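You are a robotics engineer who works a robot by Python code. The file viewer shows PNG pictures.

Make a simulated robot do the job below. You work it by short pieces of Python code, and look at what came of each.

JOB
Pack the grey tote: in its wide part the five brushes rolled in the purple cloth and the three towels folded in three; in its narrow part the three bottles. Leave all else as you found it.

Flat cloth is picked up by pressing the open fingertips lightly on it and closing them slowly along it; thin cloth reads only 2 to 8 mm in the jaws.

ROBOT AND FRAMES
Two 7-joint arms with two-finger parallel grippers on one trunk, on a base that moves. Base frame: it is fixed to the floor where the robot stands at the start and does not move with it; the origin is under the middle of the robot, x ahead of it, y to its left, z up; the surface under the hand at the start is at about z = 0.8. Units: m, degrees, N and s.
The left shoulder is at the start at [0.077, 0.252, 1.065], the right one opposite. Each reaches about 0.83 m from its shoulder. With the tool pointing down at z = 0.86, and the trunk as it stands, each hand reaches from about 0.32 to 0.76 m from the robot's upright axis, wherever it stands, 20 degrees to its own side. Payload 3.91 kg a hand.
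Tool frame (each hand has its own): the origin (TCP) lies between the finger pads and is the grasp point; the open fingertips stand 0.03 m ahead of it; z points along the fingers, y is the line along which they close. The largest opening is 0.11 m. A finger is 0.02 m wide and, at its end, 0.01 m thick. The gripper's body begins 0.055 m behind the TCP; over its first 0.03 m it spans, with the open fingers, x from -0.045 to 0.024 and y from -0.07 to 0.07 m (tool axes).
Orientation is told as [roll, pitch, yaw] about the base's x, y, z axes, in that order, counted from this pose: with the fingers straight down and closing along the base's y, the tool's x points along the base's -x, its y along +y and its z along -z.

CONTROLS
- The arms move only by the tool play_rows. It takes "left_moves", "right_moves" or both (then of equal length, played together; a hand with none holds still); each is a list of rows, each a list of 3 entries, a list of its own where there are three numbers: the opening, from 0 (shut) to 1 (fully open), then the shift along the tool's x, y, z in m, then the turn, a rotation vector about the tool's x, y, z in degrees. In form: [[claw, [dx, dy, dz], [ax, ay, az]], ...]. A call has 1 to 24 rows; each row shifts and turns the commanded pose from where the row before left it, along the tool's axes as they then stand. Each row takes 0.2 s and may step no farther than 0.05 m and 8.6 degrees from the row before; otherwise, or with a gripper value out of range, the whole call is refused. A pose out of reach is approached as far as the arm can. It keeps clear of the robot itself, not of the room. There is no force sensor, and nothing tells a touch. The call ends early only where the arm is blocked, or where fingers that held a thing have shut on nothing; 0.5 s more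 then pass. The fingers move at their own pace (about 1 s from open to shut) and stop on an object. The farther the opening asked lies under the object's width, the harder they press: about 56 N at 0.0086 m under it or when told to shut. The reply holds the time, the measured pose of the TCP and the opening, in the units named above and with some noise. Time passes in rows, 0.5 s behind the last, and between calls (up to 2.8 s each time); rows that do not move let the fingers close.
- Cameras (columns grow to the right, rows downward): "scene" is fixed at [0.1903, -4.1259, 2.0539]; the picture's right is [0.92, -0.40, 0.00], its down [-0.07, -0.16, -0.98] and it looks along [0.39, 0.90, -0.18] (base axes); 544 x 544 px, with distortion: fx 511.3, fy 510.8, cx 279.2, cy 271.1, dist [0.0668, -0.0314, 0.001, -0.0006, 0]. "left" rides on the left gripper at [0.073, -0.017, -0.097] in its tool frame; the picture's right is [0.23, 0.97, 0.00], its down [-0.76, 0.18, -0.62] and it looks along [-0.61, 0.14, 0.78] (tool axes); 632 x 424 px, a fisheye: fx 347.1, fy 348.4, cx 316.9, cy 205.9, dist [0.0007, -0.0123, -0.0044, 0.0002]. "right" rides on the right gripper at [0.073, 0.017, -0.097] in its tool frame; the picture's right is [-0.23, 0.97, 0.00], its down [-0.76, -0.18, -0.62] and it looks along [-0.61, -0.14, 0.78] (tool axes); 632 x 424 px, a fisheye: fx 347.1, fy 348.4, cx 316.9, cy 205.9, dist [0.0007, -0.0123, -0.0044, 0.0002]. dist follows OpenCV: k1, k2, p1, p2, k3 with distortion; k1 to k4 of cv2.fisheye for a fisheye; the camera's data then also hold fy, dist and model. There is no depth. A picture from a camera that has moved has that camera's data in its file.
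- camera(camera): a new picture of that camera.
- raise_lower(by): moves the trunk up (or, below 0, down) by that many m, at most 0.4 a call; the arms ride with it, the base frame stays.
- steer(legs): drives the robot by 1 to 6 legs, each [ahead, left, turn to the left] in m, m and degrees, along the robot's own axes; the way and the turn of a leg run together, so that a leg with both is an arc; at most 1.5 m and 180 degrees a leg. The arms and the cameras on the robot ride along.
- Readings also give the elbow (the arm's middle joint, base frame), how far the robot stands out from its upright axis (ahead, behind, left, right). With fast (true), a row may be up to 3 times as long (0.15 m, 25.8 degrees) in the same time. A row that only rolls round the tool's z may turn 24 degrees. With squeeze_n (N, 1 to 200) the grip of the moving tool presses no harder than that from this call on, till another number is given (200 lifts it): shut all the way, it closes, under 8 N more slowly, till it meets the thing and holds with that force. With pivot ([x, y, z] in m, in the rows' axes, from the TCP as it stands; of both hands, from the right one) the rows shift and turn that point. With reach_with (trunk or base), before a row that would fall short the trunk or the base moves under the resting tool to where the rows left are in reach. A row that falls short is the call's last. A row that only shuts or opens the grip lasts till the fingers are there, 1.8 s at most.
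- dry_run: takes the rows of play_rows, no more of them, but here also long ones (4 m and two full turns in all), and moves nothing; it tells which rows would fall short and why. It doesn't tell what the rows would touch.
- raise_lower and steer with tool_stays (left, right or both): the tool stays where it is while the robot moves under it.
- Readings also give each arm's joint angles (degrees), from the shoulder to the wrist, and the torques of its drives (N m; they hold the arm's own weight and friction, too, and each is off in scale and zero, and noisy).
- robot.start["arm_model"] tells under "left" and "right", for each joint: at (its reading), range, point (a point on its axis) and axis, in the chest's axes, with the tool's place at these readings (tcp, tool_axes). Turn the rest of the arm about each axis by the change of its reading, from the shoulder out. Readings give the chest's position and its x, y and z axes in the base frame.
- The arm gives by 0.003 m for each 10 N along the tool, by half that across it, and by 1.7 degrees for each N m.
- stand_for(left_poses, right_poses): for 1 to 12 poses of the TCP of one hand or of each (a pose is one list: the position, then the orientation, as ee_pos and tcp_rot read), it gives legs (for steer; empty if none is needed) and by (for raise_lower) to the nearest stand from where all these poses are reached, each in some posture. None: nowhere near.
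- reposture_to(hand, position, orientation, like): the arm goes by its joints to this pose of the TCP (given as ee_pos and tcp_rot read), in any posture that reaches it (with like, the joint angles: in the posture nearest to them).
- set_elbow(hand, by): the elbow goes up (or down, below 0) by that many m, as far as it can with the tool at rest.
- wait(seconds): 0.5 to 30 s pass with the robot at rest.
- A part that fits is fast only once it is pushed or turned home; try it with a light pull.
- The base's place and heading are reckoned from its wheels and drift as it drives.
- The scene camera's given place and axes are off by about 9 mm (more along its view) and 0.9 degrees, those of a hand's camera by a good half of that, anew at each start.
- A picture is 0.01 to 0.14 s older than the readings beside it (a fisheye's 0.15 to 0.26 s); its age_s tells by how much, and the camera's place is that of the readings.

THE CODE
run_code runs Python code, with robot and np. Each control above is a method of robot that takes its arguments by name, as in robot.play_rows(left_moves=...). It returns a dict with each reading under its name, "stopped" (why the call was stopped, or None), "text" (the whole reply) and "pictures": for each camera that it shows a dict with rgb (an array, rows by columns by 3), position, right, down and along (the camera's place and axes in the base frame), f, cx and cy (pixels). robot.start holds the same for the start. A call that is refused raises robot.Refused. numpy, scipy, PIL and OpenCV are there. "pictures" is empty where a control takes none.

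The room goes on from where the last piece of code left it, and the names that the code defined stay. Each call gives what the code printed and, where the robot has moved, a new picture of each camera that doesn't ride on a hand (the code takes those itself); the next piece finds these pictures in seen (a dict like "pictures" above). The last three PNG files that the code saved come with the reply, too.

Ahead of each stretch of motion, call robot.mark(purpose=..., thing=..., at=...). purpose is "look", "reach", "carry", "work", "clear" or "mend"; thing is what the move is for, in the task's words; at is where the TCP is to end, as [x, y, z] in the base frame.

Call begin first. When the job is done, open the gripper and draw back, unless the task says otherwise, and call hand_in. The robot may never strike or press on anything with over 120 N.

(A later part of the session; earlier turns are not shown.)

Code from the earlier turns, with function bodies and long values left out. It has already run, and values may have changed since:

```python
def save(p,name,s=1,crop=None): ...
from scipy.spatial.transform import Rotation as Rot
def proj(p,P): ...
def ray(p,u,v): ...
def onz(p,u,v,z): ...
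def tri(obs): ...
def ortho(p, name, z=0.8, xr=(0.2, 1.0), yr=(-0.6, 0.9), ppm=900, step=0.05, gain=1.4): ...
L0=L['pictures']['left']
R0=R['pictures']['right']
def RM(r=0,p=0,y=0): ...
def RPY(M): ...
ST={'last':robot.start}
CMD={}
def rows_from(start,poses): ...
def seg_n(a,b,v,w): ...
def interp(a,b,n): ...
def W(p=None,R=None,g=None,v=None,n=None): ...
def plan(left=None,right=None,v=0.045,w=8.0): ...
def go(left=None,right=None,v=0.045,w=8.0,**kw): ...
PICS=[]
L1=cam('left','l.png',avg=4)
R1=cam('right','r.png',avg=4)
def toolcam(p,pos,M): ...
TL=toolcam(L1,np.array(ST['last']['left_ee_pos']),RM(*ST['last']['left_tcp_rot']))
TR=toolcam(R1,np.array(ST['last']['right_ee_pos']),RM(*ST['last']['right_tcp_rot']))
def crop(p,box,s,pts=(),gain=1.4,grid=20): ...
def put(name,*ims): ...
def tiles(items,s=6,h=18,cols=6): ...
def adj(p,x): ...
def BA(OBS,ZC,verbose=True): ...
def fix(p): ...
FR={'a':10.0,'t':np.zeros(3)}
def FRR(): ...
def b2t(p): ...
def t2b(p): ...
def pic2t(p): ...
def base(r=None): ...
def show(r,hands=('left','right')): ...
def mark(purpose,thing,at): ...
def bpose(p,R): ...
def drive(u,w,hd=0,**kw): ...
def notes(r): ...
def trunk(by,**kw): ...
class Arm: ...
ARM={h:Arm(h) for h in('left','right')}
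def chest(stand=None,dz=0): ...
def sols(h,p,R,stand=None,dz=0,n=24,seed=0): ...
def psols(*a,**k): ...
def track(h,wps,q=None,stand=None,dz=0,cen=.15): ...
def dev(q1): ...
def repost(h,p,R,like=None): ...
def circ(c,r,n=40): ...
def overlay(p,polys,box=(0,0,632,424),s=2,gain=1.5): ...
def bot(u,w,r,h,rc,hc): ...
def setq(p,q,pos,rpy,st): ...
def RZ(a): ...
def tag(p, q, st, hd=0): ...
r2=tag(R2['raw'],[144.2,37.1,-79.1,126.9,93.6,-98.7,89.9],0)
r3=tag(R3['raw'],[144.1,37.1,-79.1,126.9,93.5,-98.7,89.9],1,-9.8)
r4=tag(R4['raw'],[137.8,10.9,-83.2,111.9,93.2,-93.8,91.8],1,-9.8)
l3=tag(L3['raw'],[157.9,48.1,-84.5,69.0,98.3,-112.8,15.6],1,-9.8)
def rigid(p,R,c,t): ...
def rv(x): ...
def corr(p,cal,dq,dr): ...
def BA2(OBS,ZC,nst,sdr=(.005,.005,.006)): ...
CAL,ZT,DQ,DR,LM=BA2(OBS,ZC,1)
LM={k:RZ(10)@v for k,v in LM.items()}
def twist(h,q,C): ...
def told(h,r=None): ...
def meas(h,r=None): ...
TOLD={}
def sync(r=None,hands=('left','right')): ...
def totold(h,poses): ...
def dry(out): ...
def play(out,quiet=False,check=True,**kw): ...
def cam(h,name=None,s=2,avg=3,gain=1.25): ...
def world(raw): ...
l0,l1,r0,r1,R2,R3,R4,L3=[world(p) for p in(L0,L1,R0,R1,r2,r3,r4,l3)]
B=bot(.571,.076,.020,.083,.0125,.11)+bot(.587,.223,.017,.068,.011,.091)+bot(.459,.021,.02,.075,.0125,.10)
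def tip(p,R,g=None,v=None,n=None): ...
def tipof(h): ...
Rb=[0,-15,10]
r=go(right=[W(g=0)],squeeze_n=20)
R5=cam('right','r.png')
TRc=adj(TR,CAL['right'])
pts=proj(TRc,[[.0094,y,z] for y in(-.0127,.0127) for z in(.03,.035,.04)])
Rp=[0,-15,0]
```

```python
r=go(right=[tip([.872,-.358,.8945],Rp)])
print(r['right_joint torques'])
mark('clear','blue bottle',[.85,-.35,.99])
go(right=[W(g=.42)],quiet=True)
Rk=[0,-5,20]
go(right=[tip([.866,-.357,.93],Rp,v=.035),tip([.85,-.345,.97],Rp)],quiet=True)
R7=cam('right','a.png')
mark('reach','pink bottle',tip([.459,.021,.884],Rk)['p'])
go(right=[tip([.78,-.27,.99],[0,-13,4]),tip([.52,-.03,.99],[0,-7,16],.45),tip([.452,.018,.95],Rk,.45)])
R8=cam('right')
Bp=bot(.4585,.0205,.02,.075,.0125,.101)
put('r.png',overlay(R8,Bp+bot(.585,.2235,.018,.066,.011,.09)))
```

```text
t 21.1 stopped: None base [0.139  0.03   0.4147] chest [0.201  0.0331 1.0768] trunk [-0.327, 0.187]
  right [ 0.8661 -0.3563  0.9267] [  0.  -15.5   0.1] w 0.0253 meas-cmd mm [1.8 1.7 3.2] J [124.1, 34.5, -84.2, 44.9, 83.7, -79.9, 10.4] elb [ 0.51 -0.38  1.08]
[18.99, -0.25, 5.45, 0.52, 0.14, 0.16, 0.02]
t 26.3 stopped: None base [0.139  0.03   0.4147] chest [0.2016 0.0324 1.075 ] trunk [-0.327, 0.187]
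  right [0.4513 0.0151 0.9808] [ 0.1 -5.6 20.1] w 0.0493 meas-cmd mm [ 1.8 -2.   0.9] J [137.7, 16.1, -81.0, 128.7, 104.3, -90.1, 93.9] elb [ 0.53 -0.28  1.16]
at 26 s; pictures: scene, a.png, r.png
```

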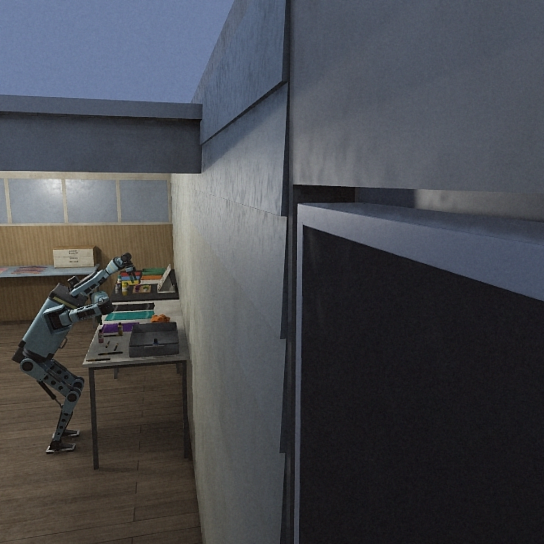

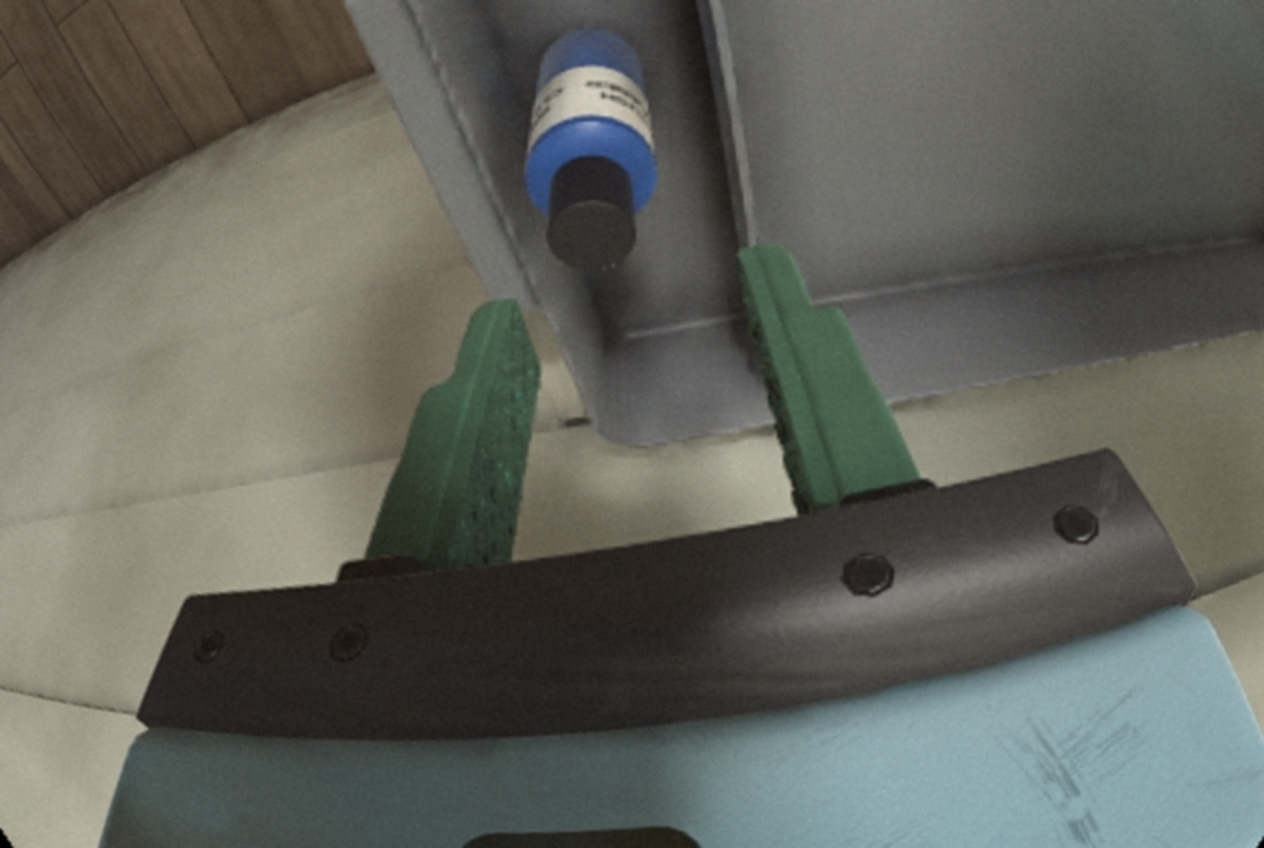

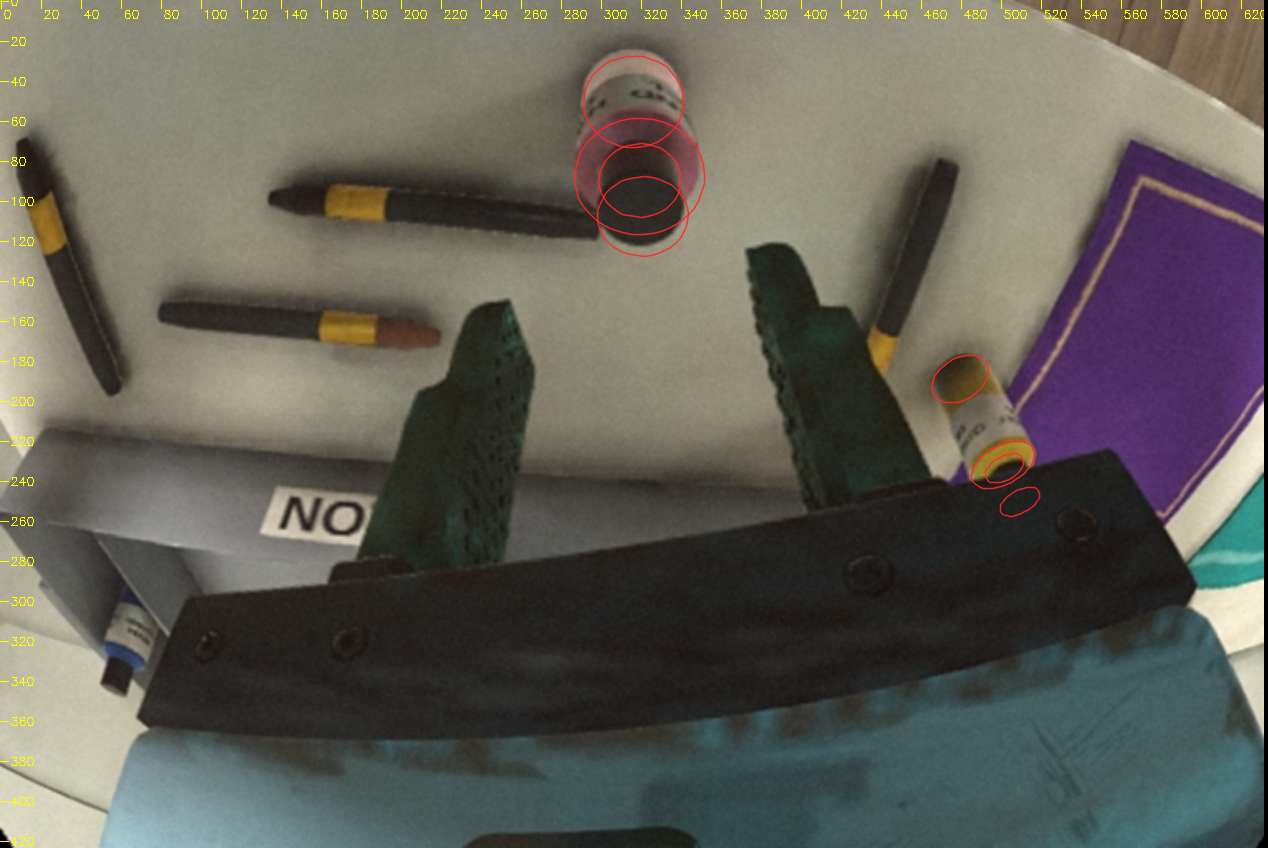

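```python
sync(hands=('right',))
r=go(right=[tip([.456,.020,.886],Rk,.45,v=.025)])
r=go(right=[W(g=0)],squeeze_n=20)
zg=tipof('right')[2];print('grip z',zg)
assert 0.018<r['right_width']<0.03
Rp=[0,-5,0]
mark('carry','pink bottle',tip([.805,-.358,zg+.004],Rp)['p'])
go(right=[tip([.459,.017,.925],Rk,v=.03),tip([.50,-.03,.99],[0,-5,17]),tip([.57,-.11,1.01],[0,-5,13]),tip([.76,-.32,1.01],[0,-5,2]),tip([.80,-.358,.985],Rp)],quiet=True)
R9=cam('right','a.png');sync(hands=('right',))
r=go(right=[tip([.805,-.358,.925],Rp,v=.035),tip([.805,-.358,zg+.003],Rp,v=.017)])
R10=cam('right','b.png')
```

```text
t 27.3 stopped: None base [0.139  0.03   0.4147] chest [0.2016 0.0328 1.076 ] trunk [-0.327, 0.187]
  right [0.4532 0.019  0.9154] [-0.1 -4.9 20.1] w 0.0493 meas-cmd mm [-0.3 -0.2 -0.5] J [131.8, 14.9, -89.4, 130.4, 94.2, -85.8, 95.7] elb [ 0.54 -0.27  1.12]
t 29.7 stopped: None base [0.139  0.03   0.4147] chest [0.2016 0.0328 1.076 ] trunk [-0.327, 0.187]
  right [0.4537 0.019  0.9156] [-0.  -4.9 20.1] w 0.0225 meas-cmd mm [ 0.2 -0.1 -0.3] J [131.8, 15.0, -89.4, 130.3, 94.1, -85.8, 95.6] elb [ 0.54 -0.27  1.12]
grip z 0.885669240539242
t 34.8 stopped: None base [0.139  0.03   0.4147] chest [0.2016 0.0326 1.0757] trunk [-0.327, 0.187]
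  right [ 0.8032 -0.3578  0.92  ] [-0.1 -4.8  0.1] w 0.0225 meas-cmd mm [0.8 0.2 1.5] J [124.6, 41.9, -85.6, 58.9, 87.1, -90.5, 16.9] elb [ 0.49 -0.42  1.08]
at 35 s; pictures: scene, a.png, b.png
```

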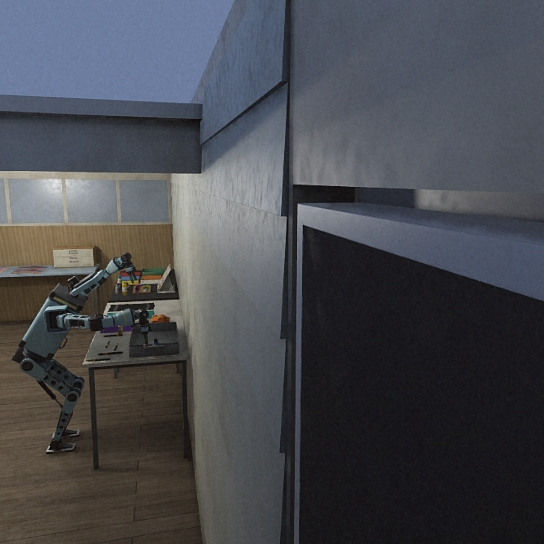

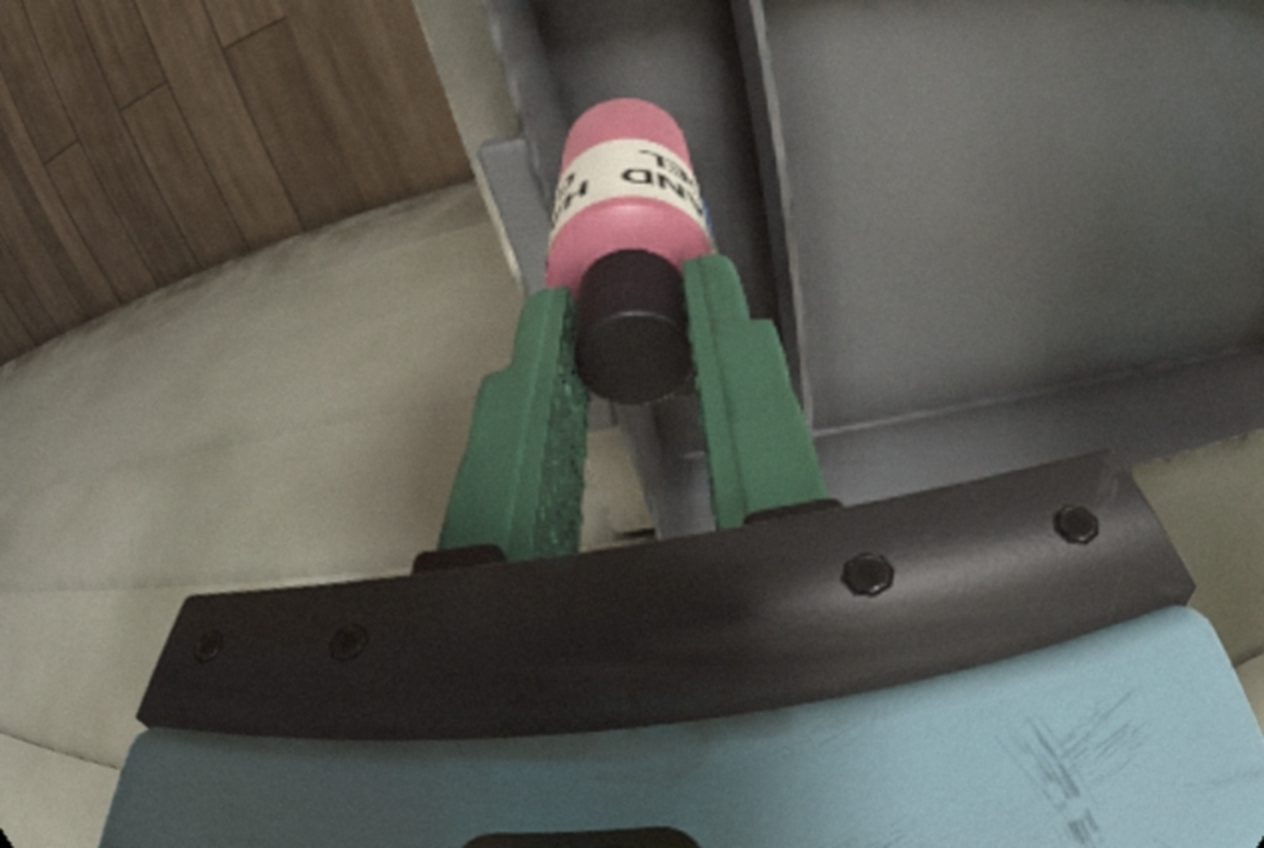

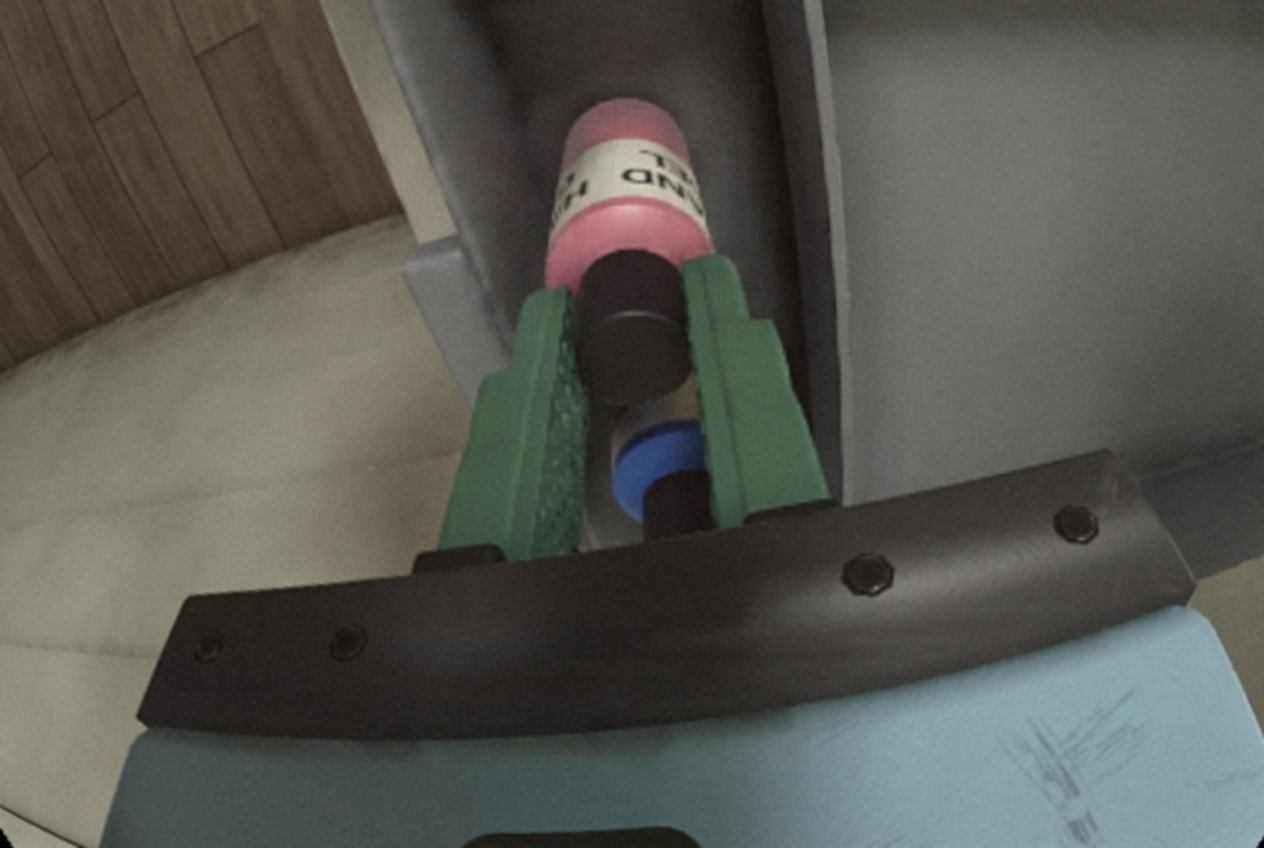

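```python
mark('clear','pink bottle',[.79,-.345,.99])
go(right=[W(g=.39)],quiet=True)
Ry=[0,-12,35]
mark('reach','yellow bottle',tip([.585,.2235,.875],Ry)['p'])
go(right=[tip([.803,-.357,.925],Rp,v=.035),tip([.785,-.335,.97],Rp),tip([.74,-.24,.985],[0,-7,6]),tip([.60,.15,.975],[0,-11,30],.42),tip([.577,.217,.935],Ry,.42)])
R11=cam('right');sync(hands=('right',))
put('r.png',overlay(R11,bot(.585,.2235,.018,.066,.011,.09)))
```

```text
t 40.1 stopped: None base [0.139  0.0299 0.4147] chest [0.2016 0.0323 1.0758] trunk [-0.327, 0.187]
  right [0.5696 0.2128 0.9635] [ -0.  -12.   34.9] w 0.0455 meas-cmd mm [-2.3 -0.6 -0.9] J [127.2, -13.3, -80.1, 80.8, 83.2, -92.3, 59.0] elb [ 0.53 -0.11  1.1 ]
at 40 s; pictures: scene, r.png
```

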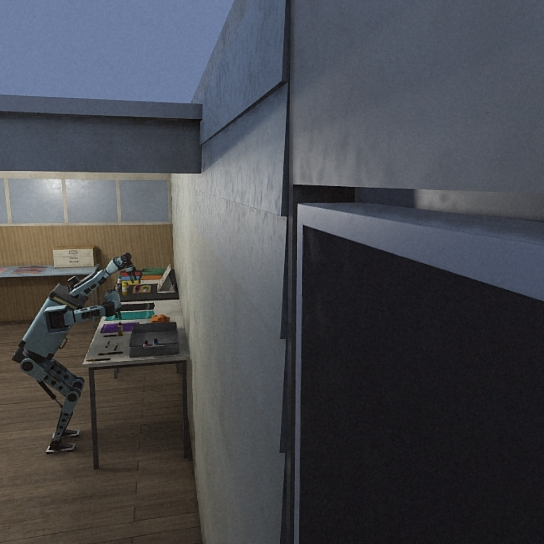

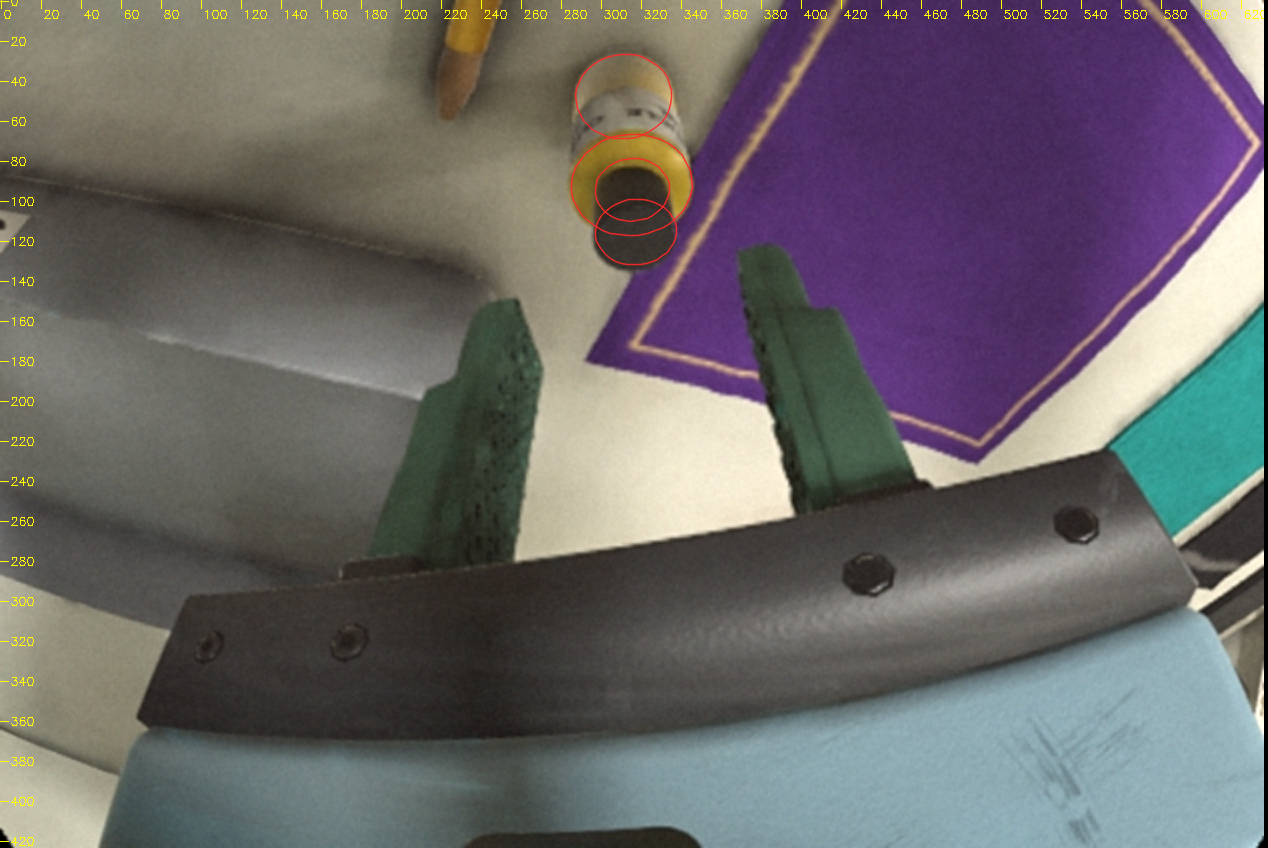

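```python
r=go(right=[tip([.586,.224,.877],Ry,.42,v=.025)])
r=go(right=[W(g=0)],squeeze_n=20)
zg=tipof('right')[2];print('grip z',zg)
assert 0.015<r['right_width']<0.03
Rp=[0,-12,0]
mark('carry','yellow bottle',tip([.742,-.357,zg+.004],Rp)['p'])
go(right=[tip([.587,.22,.92],Ry,v=.03),tip([.60,.16,.98],[0,-12,31]),tip([.62,.08,1.0],[0,-12,26]),tip([.72,-.31,1.0],[0,-12,2]),tip([.74,-.357,.975],Rp)],quiet=True)
R9=cam('right','a.png');sync(hands=('right',))
r=go(right=[tip([.742,-.357,.915],Rp,v=.035),tip([.742,-.357,zg+.003],Rp,v=.017)])
R10=cam('right','b.png')
```

```text
t 41.1 stopped: None base [0.1391 0.03   0.4147] chest [0.2017 0.0327 1.0758] trunk [-0.327, 0.187]
  right [0.5813 0.2213 0.9059] [ -0.1 -12.   35.4] w 0.0455 meas-cmd mm [ 0.4  0.8 -0.5] J [122.6, -14.1, -85.5, 78.5, 79.5, -86.9, 57.4] elb [ 0.53 -0.11  1.07]
t 43.6 stopped: None base [0.139  0.03   0.4147] chest [0.2016 0.0327 1.0758] trunk [-0.327, 0.187]
  right [0.581  0.2212 0.9068] [  0.  -12.1  35.4] w 0.0214 meas-cmd mm [0.1 0.8 0.4] J [122.6, -14.1, -85.4, 78.6, 79.5, -86.9, 57.3] elb [ 0.53 -0.11  1.07]
grip z 0.877418937405815
t 48.9 stopped: None base [0.139  0.03   0.4147] chest [0.2013 0.0328 1.0746] trunk [-0.327, 0.187]
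  right [ 0.7361 -0.3565  0.9113] [ -0.1 -12.2  -0.1] w 0.0214 meas-cmd mm [0.3 0.5 1.5] J [119.7, 58.3, -80.7, 89.0, 82.4, -85.7, 30.8] elb [ 0.42 -0.49  1.06]
at 49 s; pictures: scene, a.png, b.png
```

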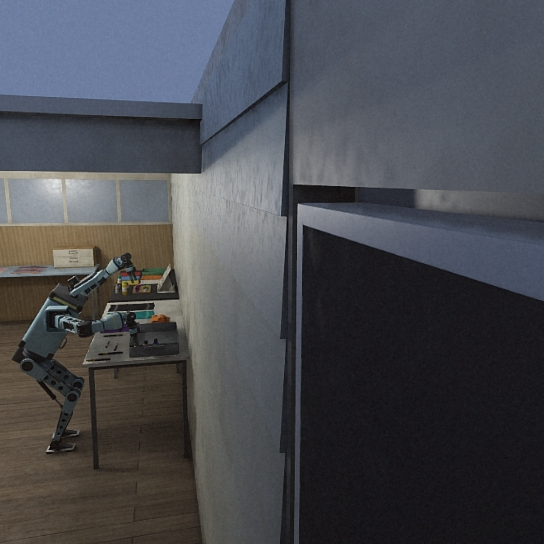

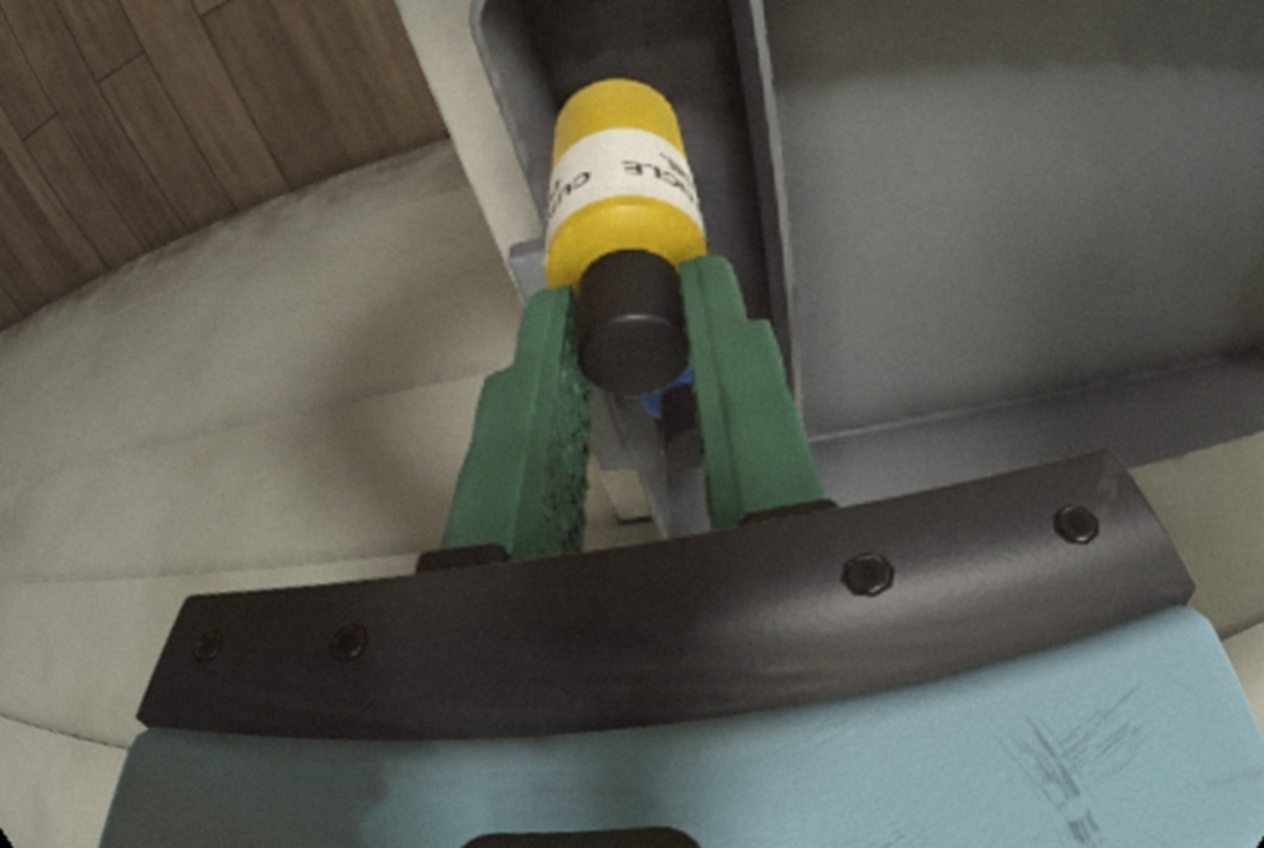

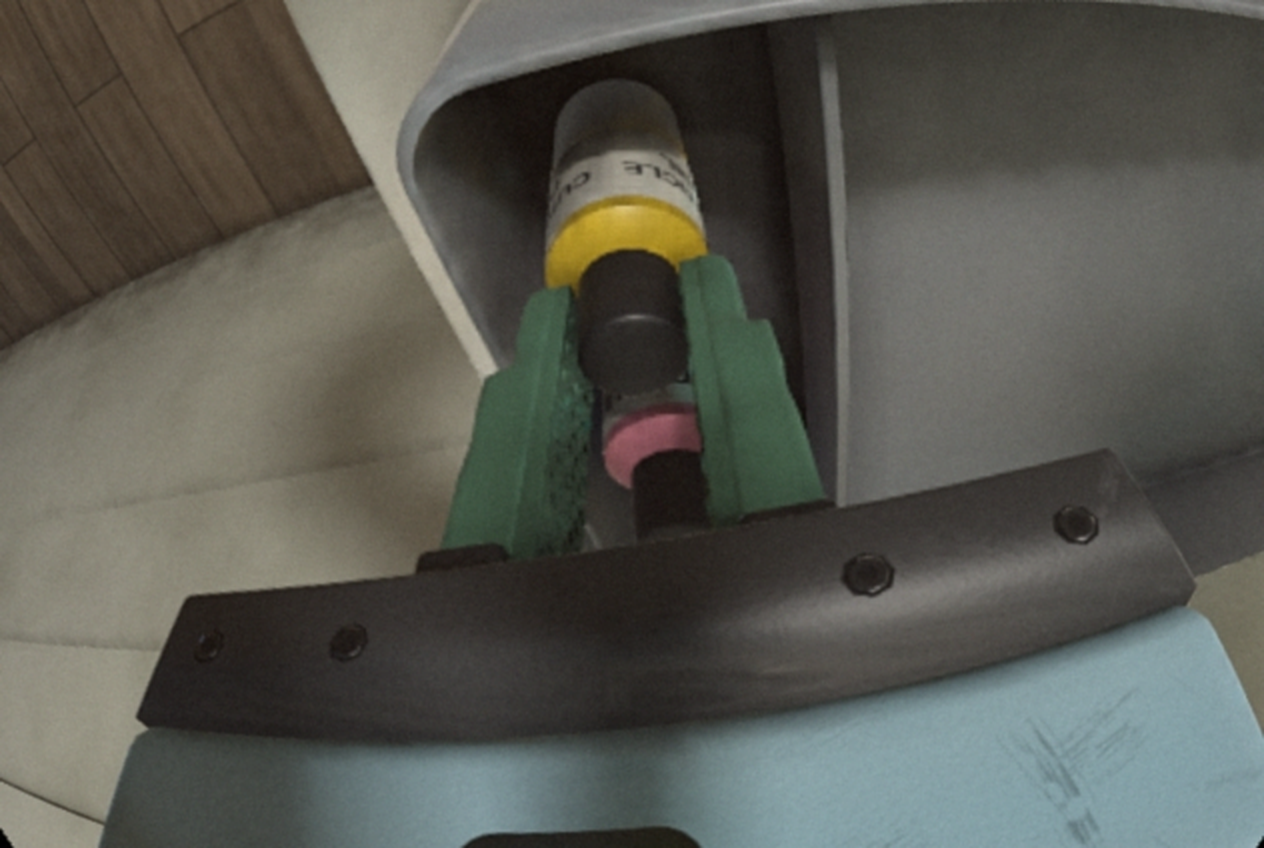

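```python
mark('clear','yellow bottle',[.72,-.36,.98])
go(right=[W(g=.37)],quiet=True)
go(right=[tip([.738,-.357,.92],Rp,v=.035),tip([.71,-.362,.96],Rp)],quiet=True)
R12=cam('right','a.png')
mark('reach','first brush',tip([.482,-.405,.801],[0,0,-3])['p'])
go(right=[tip([.62,-.38,.96],[0,-7,-1]),tip([.50,-.402,.91],[0,-1,-3],.42),tip([.482,-.405,.87],[0,0,-3],.42)])
R13=cam('right','r.png');sync(hands=('right',))
put('b.png',ortho(R13,None,z=.808,xr=(.36,.66),yr=(-.48,-.2),ppm=2500,step=.02))
```

```text
t 52.5 stopped: None base [0.1391 0.03   0.4147] chest [0.2016 0.0328 1.0744] trunk [-0.327, 0.187]
  right [ 0.4822 -0.4039  0.8989] [ 0.2 -0.1 -2.9] w 0.0463 meas-cmd mm [ 0.2  1.1 -1.1] J [116.0, 96.5, -79.0, 130.3, 93.8, -92.0, 37.1] elb [ 0.21 -0.55  1.07]
at 52 s; pictures: scene, a.png, r.png, b.png
```

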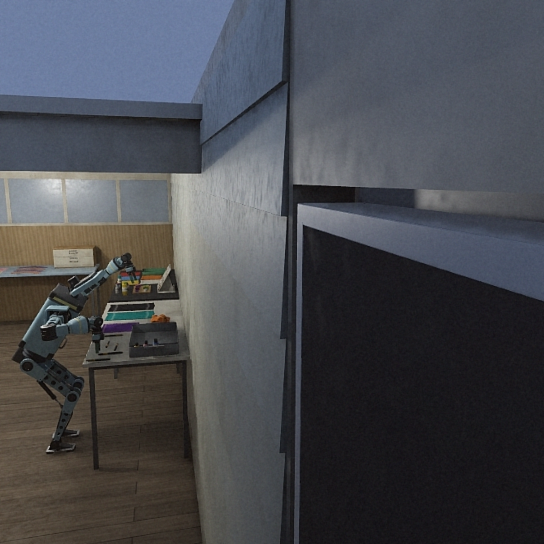

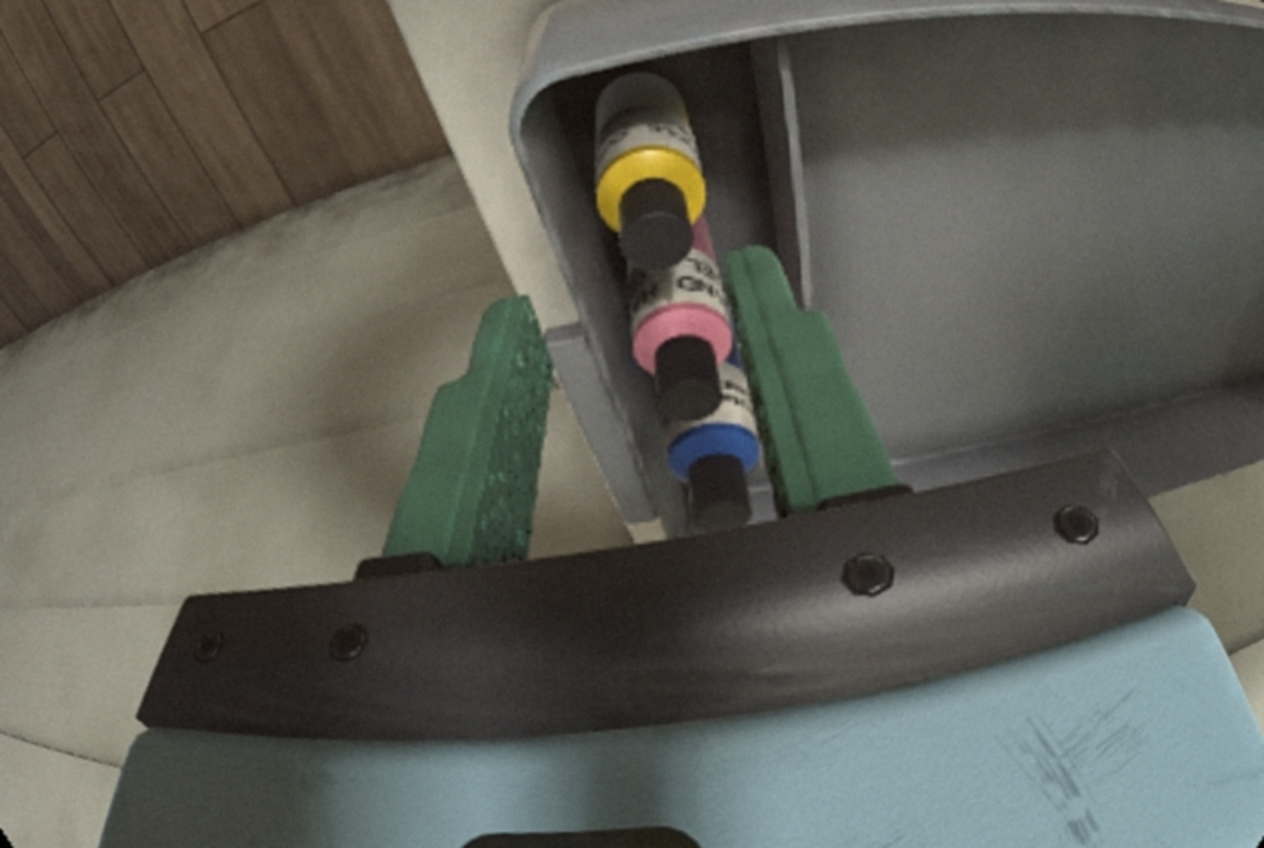

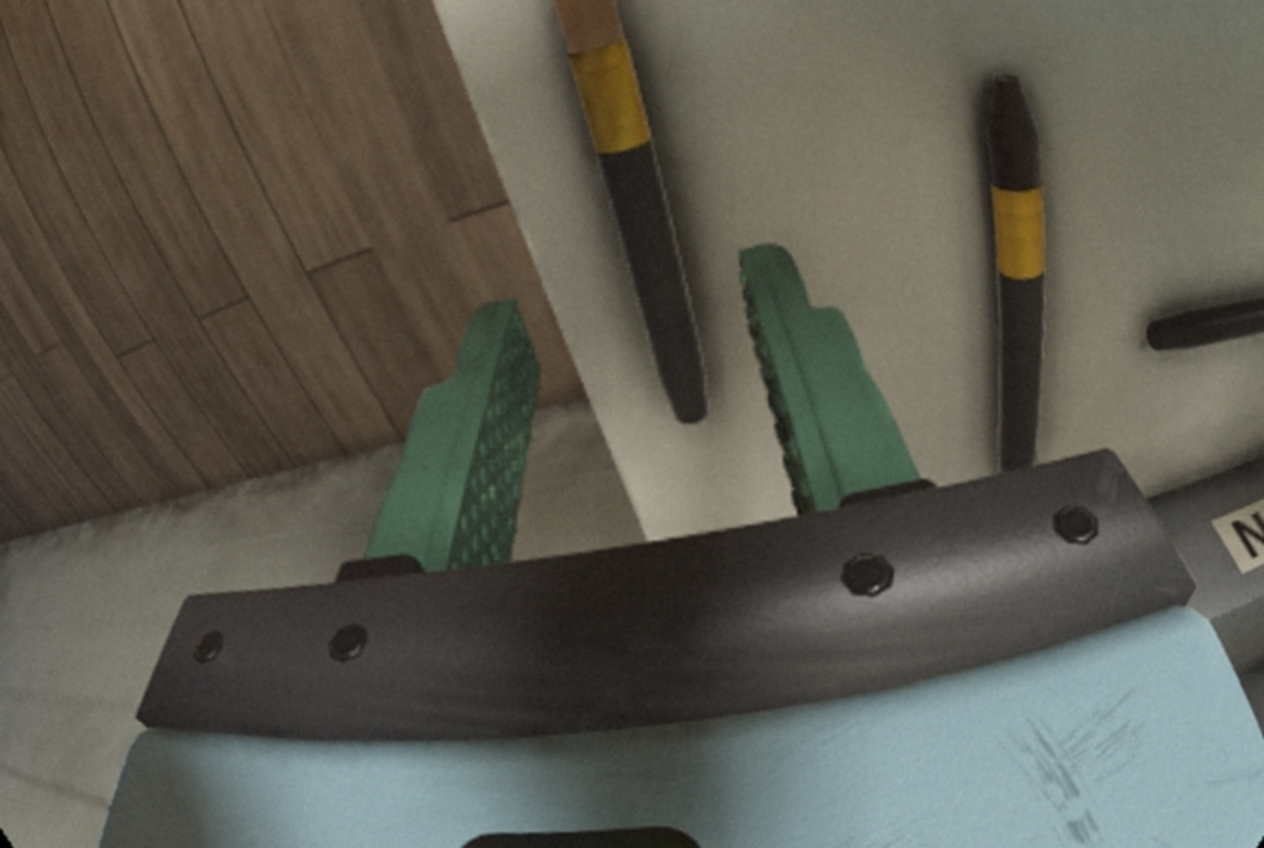

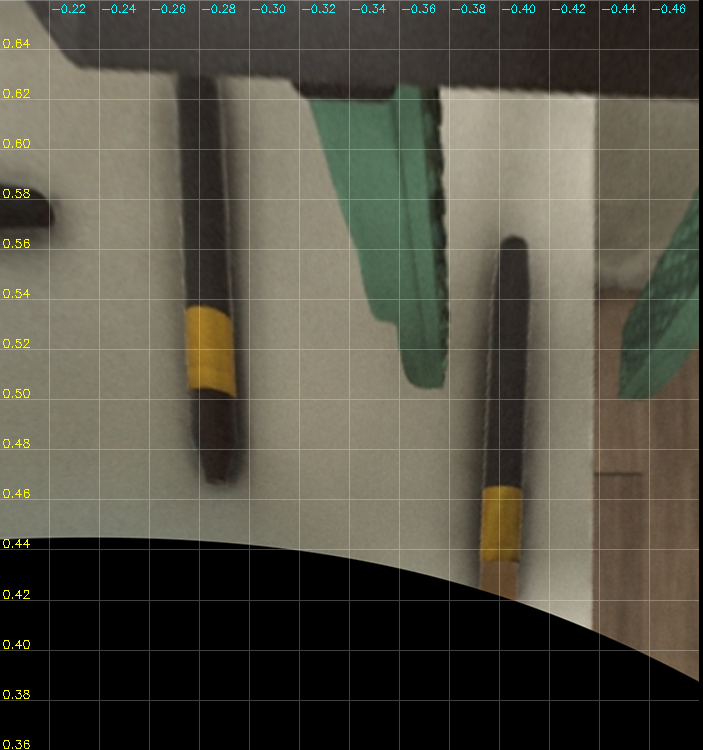

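```python
r=go(right=[tip([.483,-.4025,.825],[0,0,-2.6],.36,v=.03),tip([.483,-.4025,.8005],[0,0,-2.6],.36,v=.013)])
print('tip',tipof('right'))
r=go(right=[W(g=0)],squeeze_n=15)
print('tip',tipof('right'));assert 0.01<r['right_width']<0.022
BZ={'b5':tipof('right')[2]};BW={'b5':r['right_width']}
mark('carry','first brush',tip([.572,.396,.805],[0,0,90])['p'])
go(right=[tip([.486,-.395,.84],[0,0,-2.6],v=.03),tip([.51,-.33,.92],[0,0,15]),tip([.56,-.05,.95],[0,0,65])],quiet=True)
r=drive(0.10,0.28,0)
R14=cam('right','r.png');L14=cam('left','l.png')
```

```text
t 53.5 stopped: None base [0.139  0.03   0.4147] chest [0.2012 0.0329 1.0745] trunk [-0.327, 0.187]
  right [ 0.4831 -0.403   0.8318] [ 0.2  0.  -3. ] w 0.0393 meas-cmd mm [ 0.1 -0.5  1.3] J [108.1, 95.6, -85.1, 129.8, 85.2, -80.9, 37.8] elb [ 0.22 -0.55  1.07]
tip [ 0.4831 -0.4028  0.8018]
t 55.5 stopped: None base [0.139  0.03   0.4147] chest [0.2014 0.0331 1.0744] trunk [-0.327, 0.187]
  right [ 0.4829 -0.4024  0.8317] [ 0.3 -0.2 -3. ] w 0.0158 meas-cmd mm [-0.1  0.1  1.2] J [107.9, 95.7, -85.0, 130.0, 85.2, -80.7, 37.8] elb [ 0.22 -0.55  1.07]
tip [ 0.483  -0.4022  0.8017]
t 61.4 stopped: None base [ 0.1066  0.2829 -0.5853] chest [0.1643 0.2802 1.0739] trunk [-0.326, 0.188]
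  left [0.658  0.6677 1.2207] [ -0.1 -15.7  -8.8] w 0.11 meas-cmd mm [0. 0. 0.] J [158.4, 48.0, -85.1, 68.8, 98.7, -112.7, 15.5] elb [0.38 0.76 1.21]
  right [0.5228 0.1933 0.98  ] [-0.   0.2 64.2] w 0.0157 meas-cmd mm [0. 0. 0.] J [128.7, 28.0, -77.7, 114.4, 101.9, -100.5, 23.8] elb [ 0.48 -0.1   1.1 ]
at 61 s; pictures: scene, r.png, l.png
```

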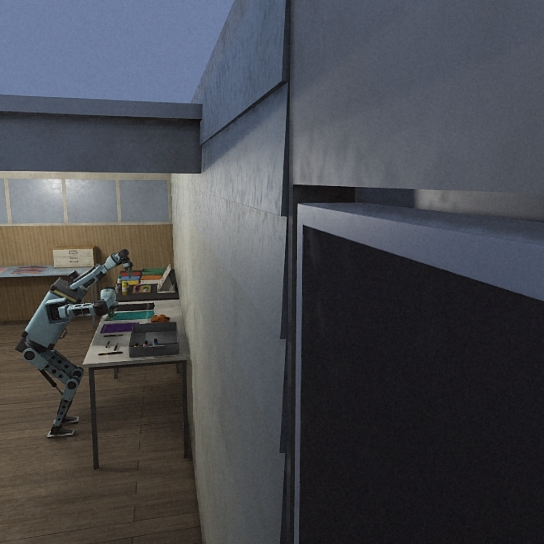

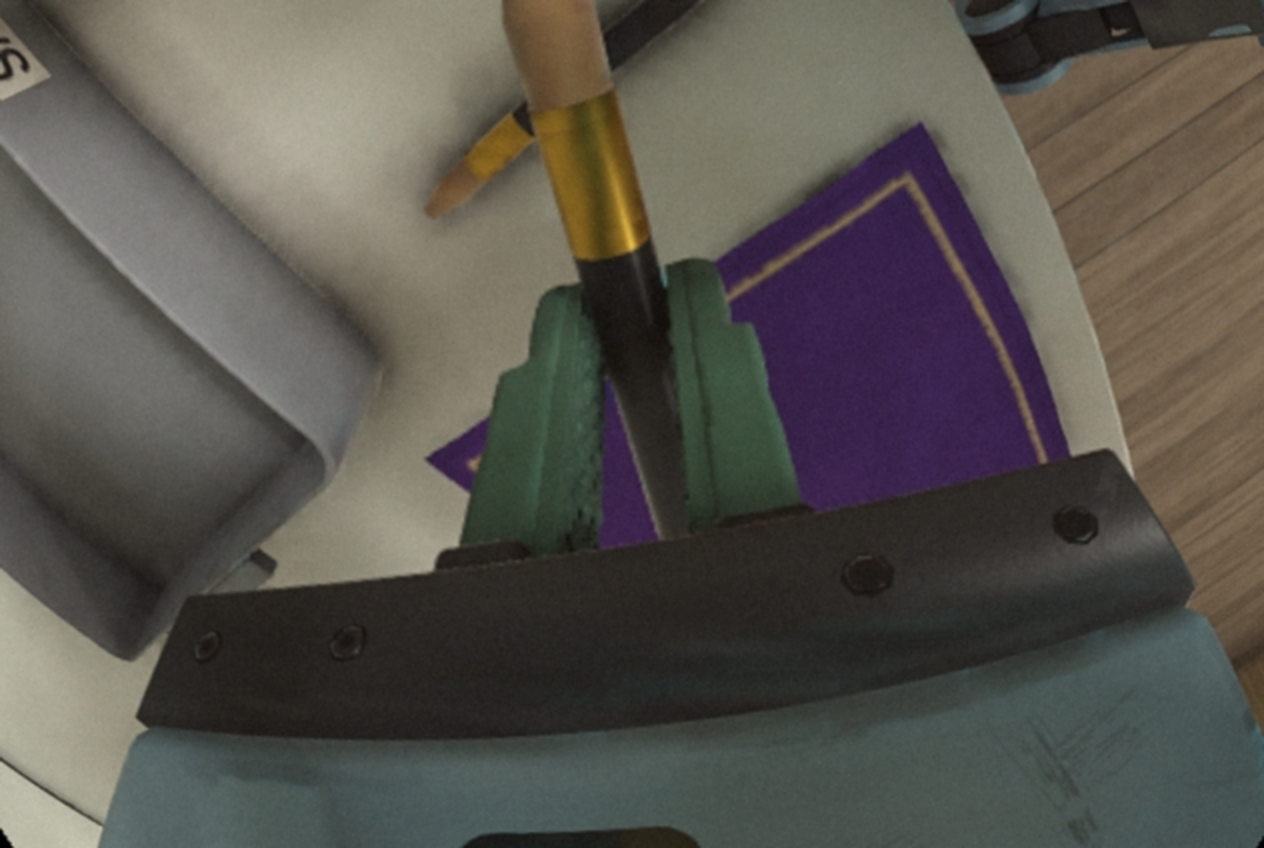

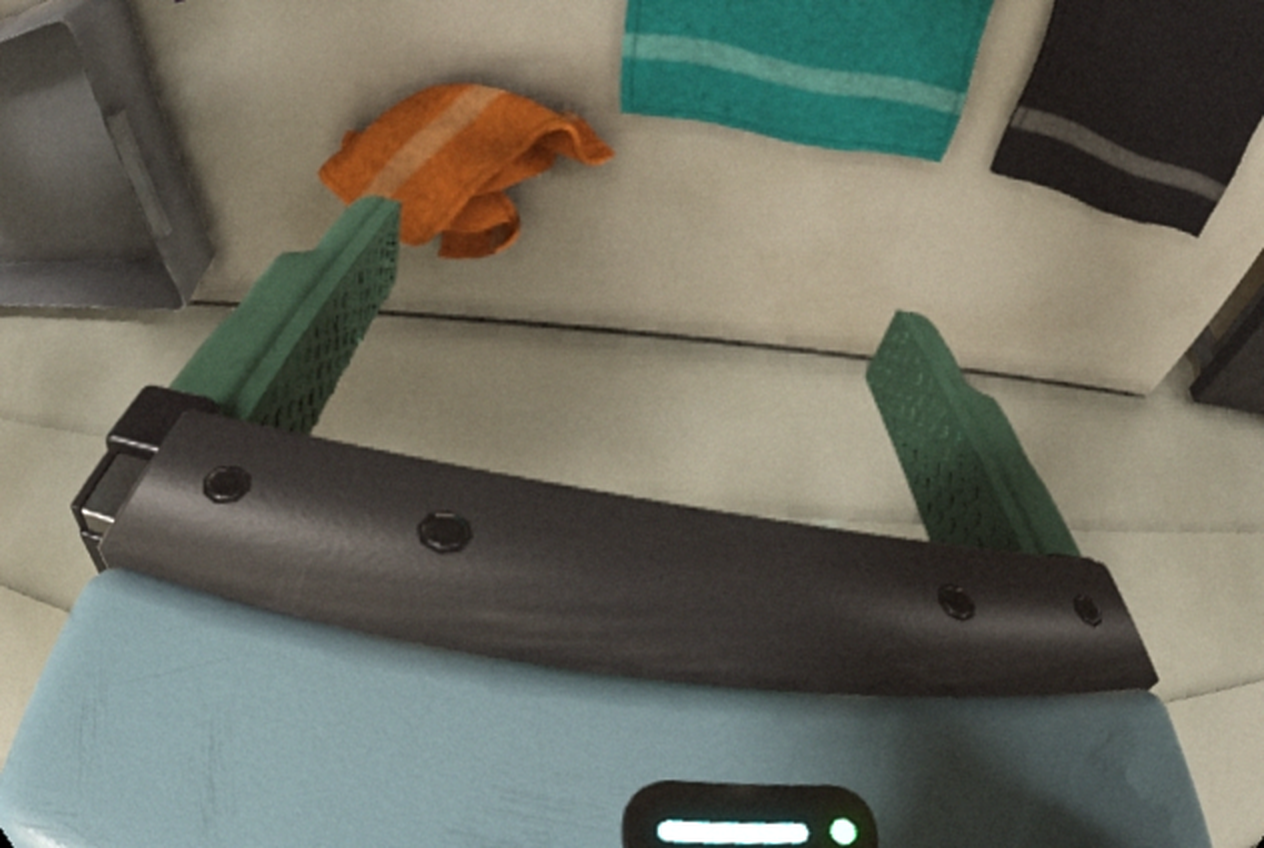

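```python
def reg(items,apply=False,wrot=0.15):
    # items: (picture,u,v,world point); finds the shift and turn of the base
    A=np.array([onz(p,u,v,P[2])[:2] for p,u,v,P in items]);B=np.array([P[:2] for p,u,v,P in items])
    ca,cb=A.mean(0),B.mean(0);a=A-ca;b=B-cb
    th=np.arctan2((a[:,0]*b[:,1]-a[:,1]*b[:,0]).sum(),(a*b).sum()+wrot**2);R=rv([0,0,th]);t=np.r_[cb,0]-R@np.r_[ca,0]
    print('raw diffs mm',np.round((B-A)*1e3,1).tolist(),'turn',round(np.degrees(th),2),'res',np.round((B-(A@R[:2,:2].T+t[:2]))*1e3,1).tolist())
    if apply:
        FR['a']+=np.degrees(th);FR['t']=R@FR['t']+t
        for D in(CMD,TOLD):
            for h in D: D[h]=[R@D[h][0]+t,R@D[h][1],D[h][2]]
        seen_=[]
        for p,_,_,_ in items:
            if not any(p is q for q in seen_): seen_.append(p);p.update(rigid(p,R,np.zeros(3),t))
    return R,t
it=[(R14,460.3,61,LM['pNR']),(R14,212,229.3,LM['pFR']),(R14,214,106.5,LM['b1t']),(L14,310.3,55.3,LM['tFR']),(L14,494.5,84.5,LM['kFR'])]
put('a.png',tiles([x[:3] for x in it]));reg(it)
```

```text
raw diffs mm [[1.4, -4.5], [-3.0, -3.4], [-0.2, -2.7], [0.9, 3.5], [0.7, 4.3]] turn 0.15 res [[0.9, -3.2], [-3.4, -3.0], [-0.9, -1.9], [1.4, 3.7], [2.1, 4.4]]
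at 61 s; pictures: a.png
```

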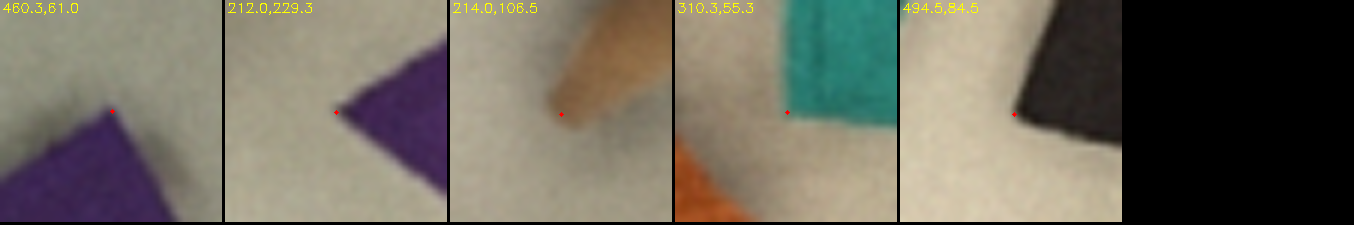

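```python
Y=[0,0,90]
go(right=[tip([.558,.35,.88],[0,0,86]),tip([.568,.398,.83],Y,v=.035)],quiet=True);sync(hands=('right',))
r=go(right=[tip([.568,.398,.8045],Y,v=.013)]);print(tipof('right'))
mark('clear','first brush',[.568,.39,.88])
go(right=[W(g=.21)],quiet=True)
go(right=[tip([.568,.398,.83],Y,v=.026),tip([.566,.36,.88],Y)],quiet=True)
R15=cam('right','a.png')
mark('reach','second brush',tip([.549,-.2835,.802],[0,0,1.6])['p'])
go(right=[tip([.56,.25,.90],[0,0,78]),tip([.55,-.22,.90],[0,0,8],.36),tip([.549,-.2835,.86],[0,0,1.6],.36)])
R16=cam('right','r.png');sync(hands=('right',))
put('b.png',ortho(R16,None,z=.808,xr=(.42,.70),yr=(-.40,-.0),ppm=2200,step=.02),ortho(R15,None,z=.811,xr=(.42,.70),yr=(.25,.55),ppm=2200,step=.02))
```

```text
t 63.9 stopped: None base [ 0.1066  0.2832 -0.5853] chest [0.1647 0.2809 1.0731] trunk [-0.326, 0.188]
  right [0.567  0.3989 0.8337] [ 0.   0.1 90.1] w 0.0157 meas-cmd mm [-1.   0.9 -0.8] J [116.8, -7.1, -90.1, 77.1, 84.6, -88.4, -6.0] elb [0.51 0.1  1.03]
[0.567  0.3988 0.8037]
t 69.4 stopped: None base [ 0.1066  0.2833 -0.5853] chest [0.1645 0.2814 1.0743] trunk [-0.326, 0.188]
  right [ 0.5482 -0.2834  0.8882] [0.4 0.3 1.7] w 0.0407 meas-cmd mm [-0.8  0.1 -1.8] J [112.6, 83.9, -76.8, 92.5, 89.6, -92.9, 6.6] elb [ 0.24 -0.3   1.06]
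at 69 s; pictures: scene, a.png, r.png, b.png
```

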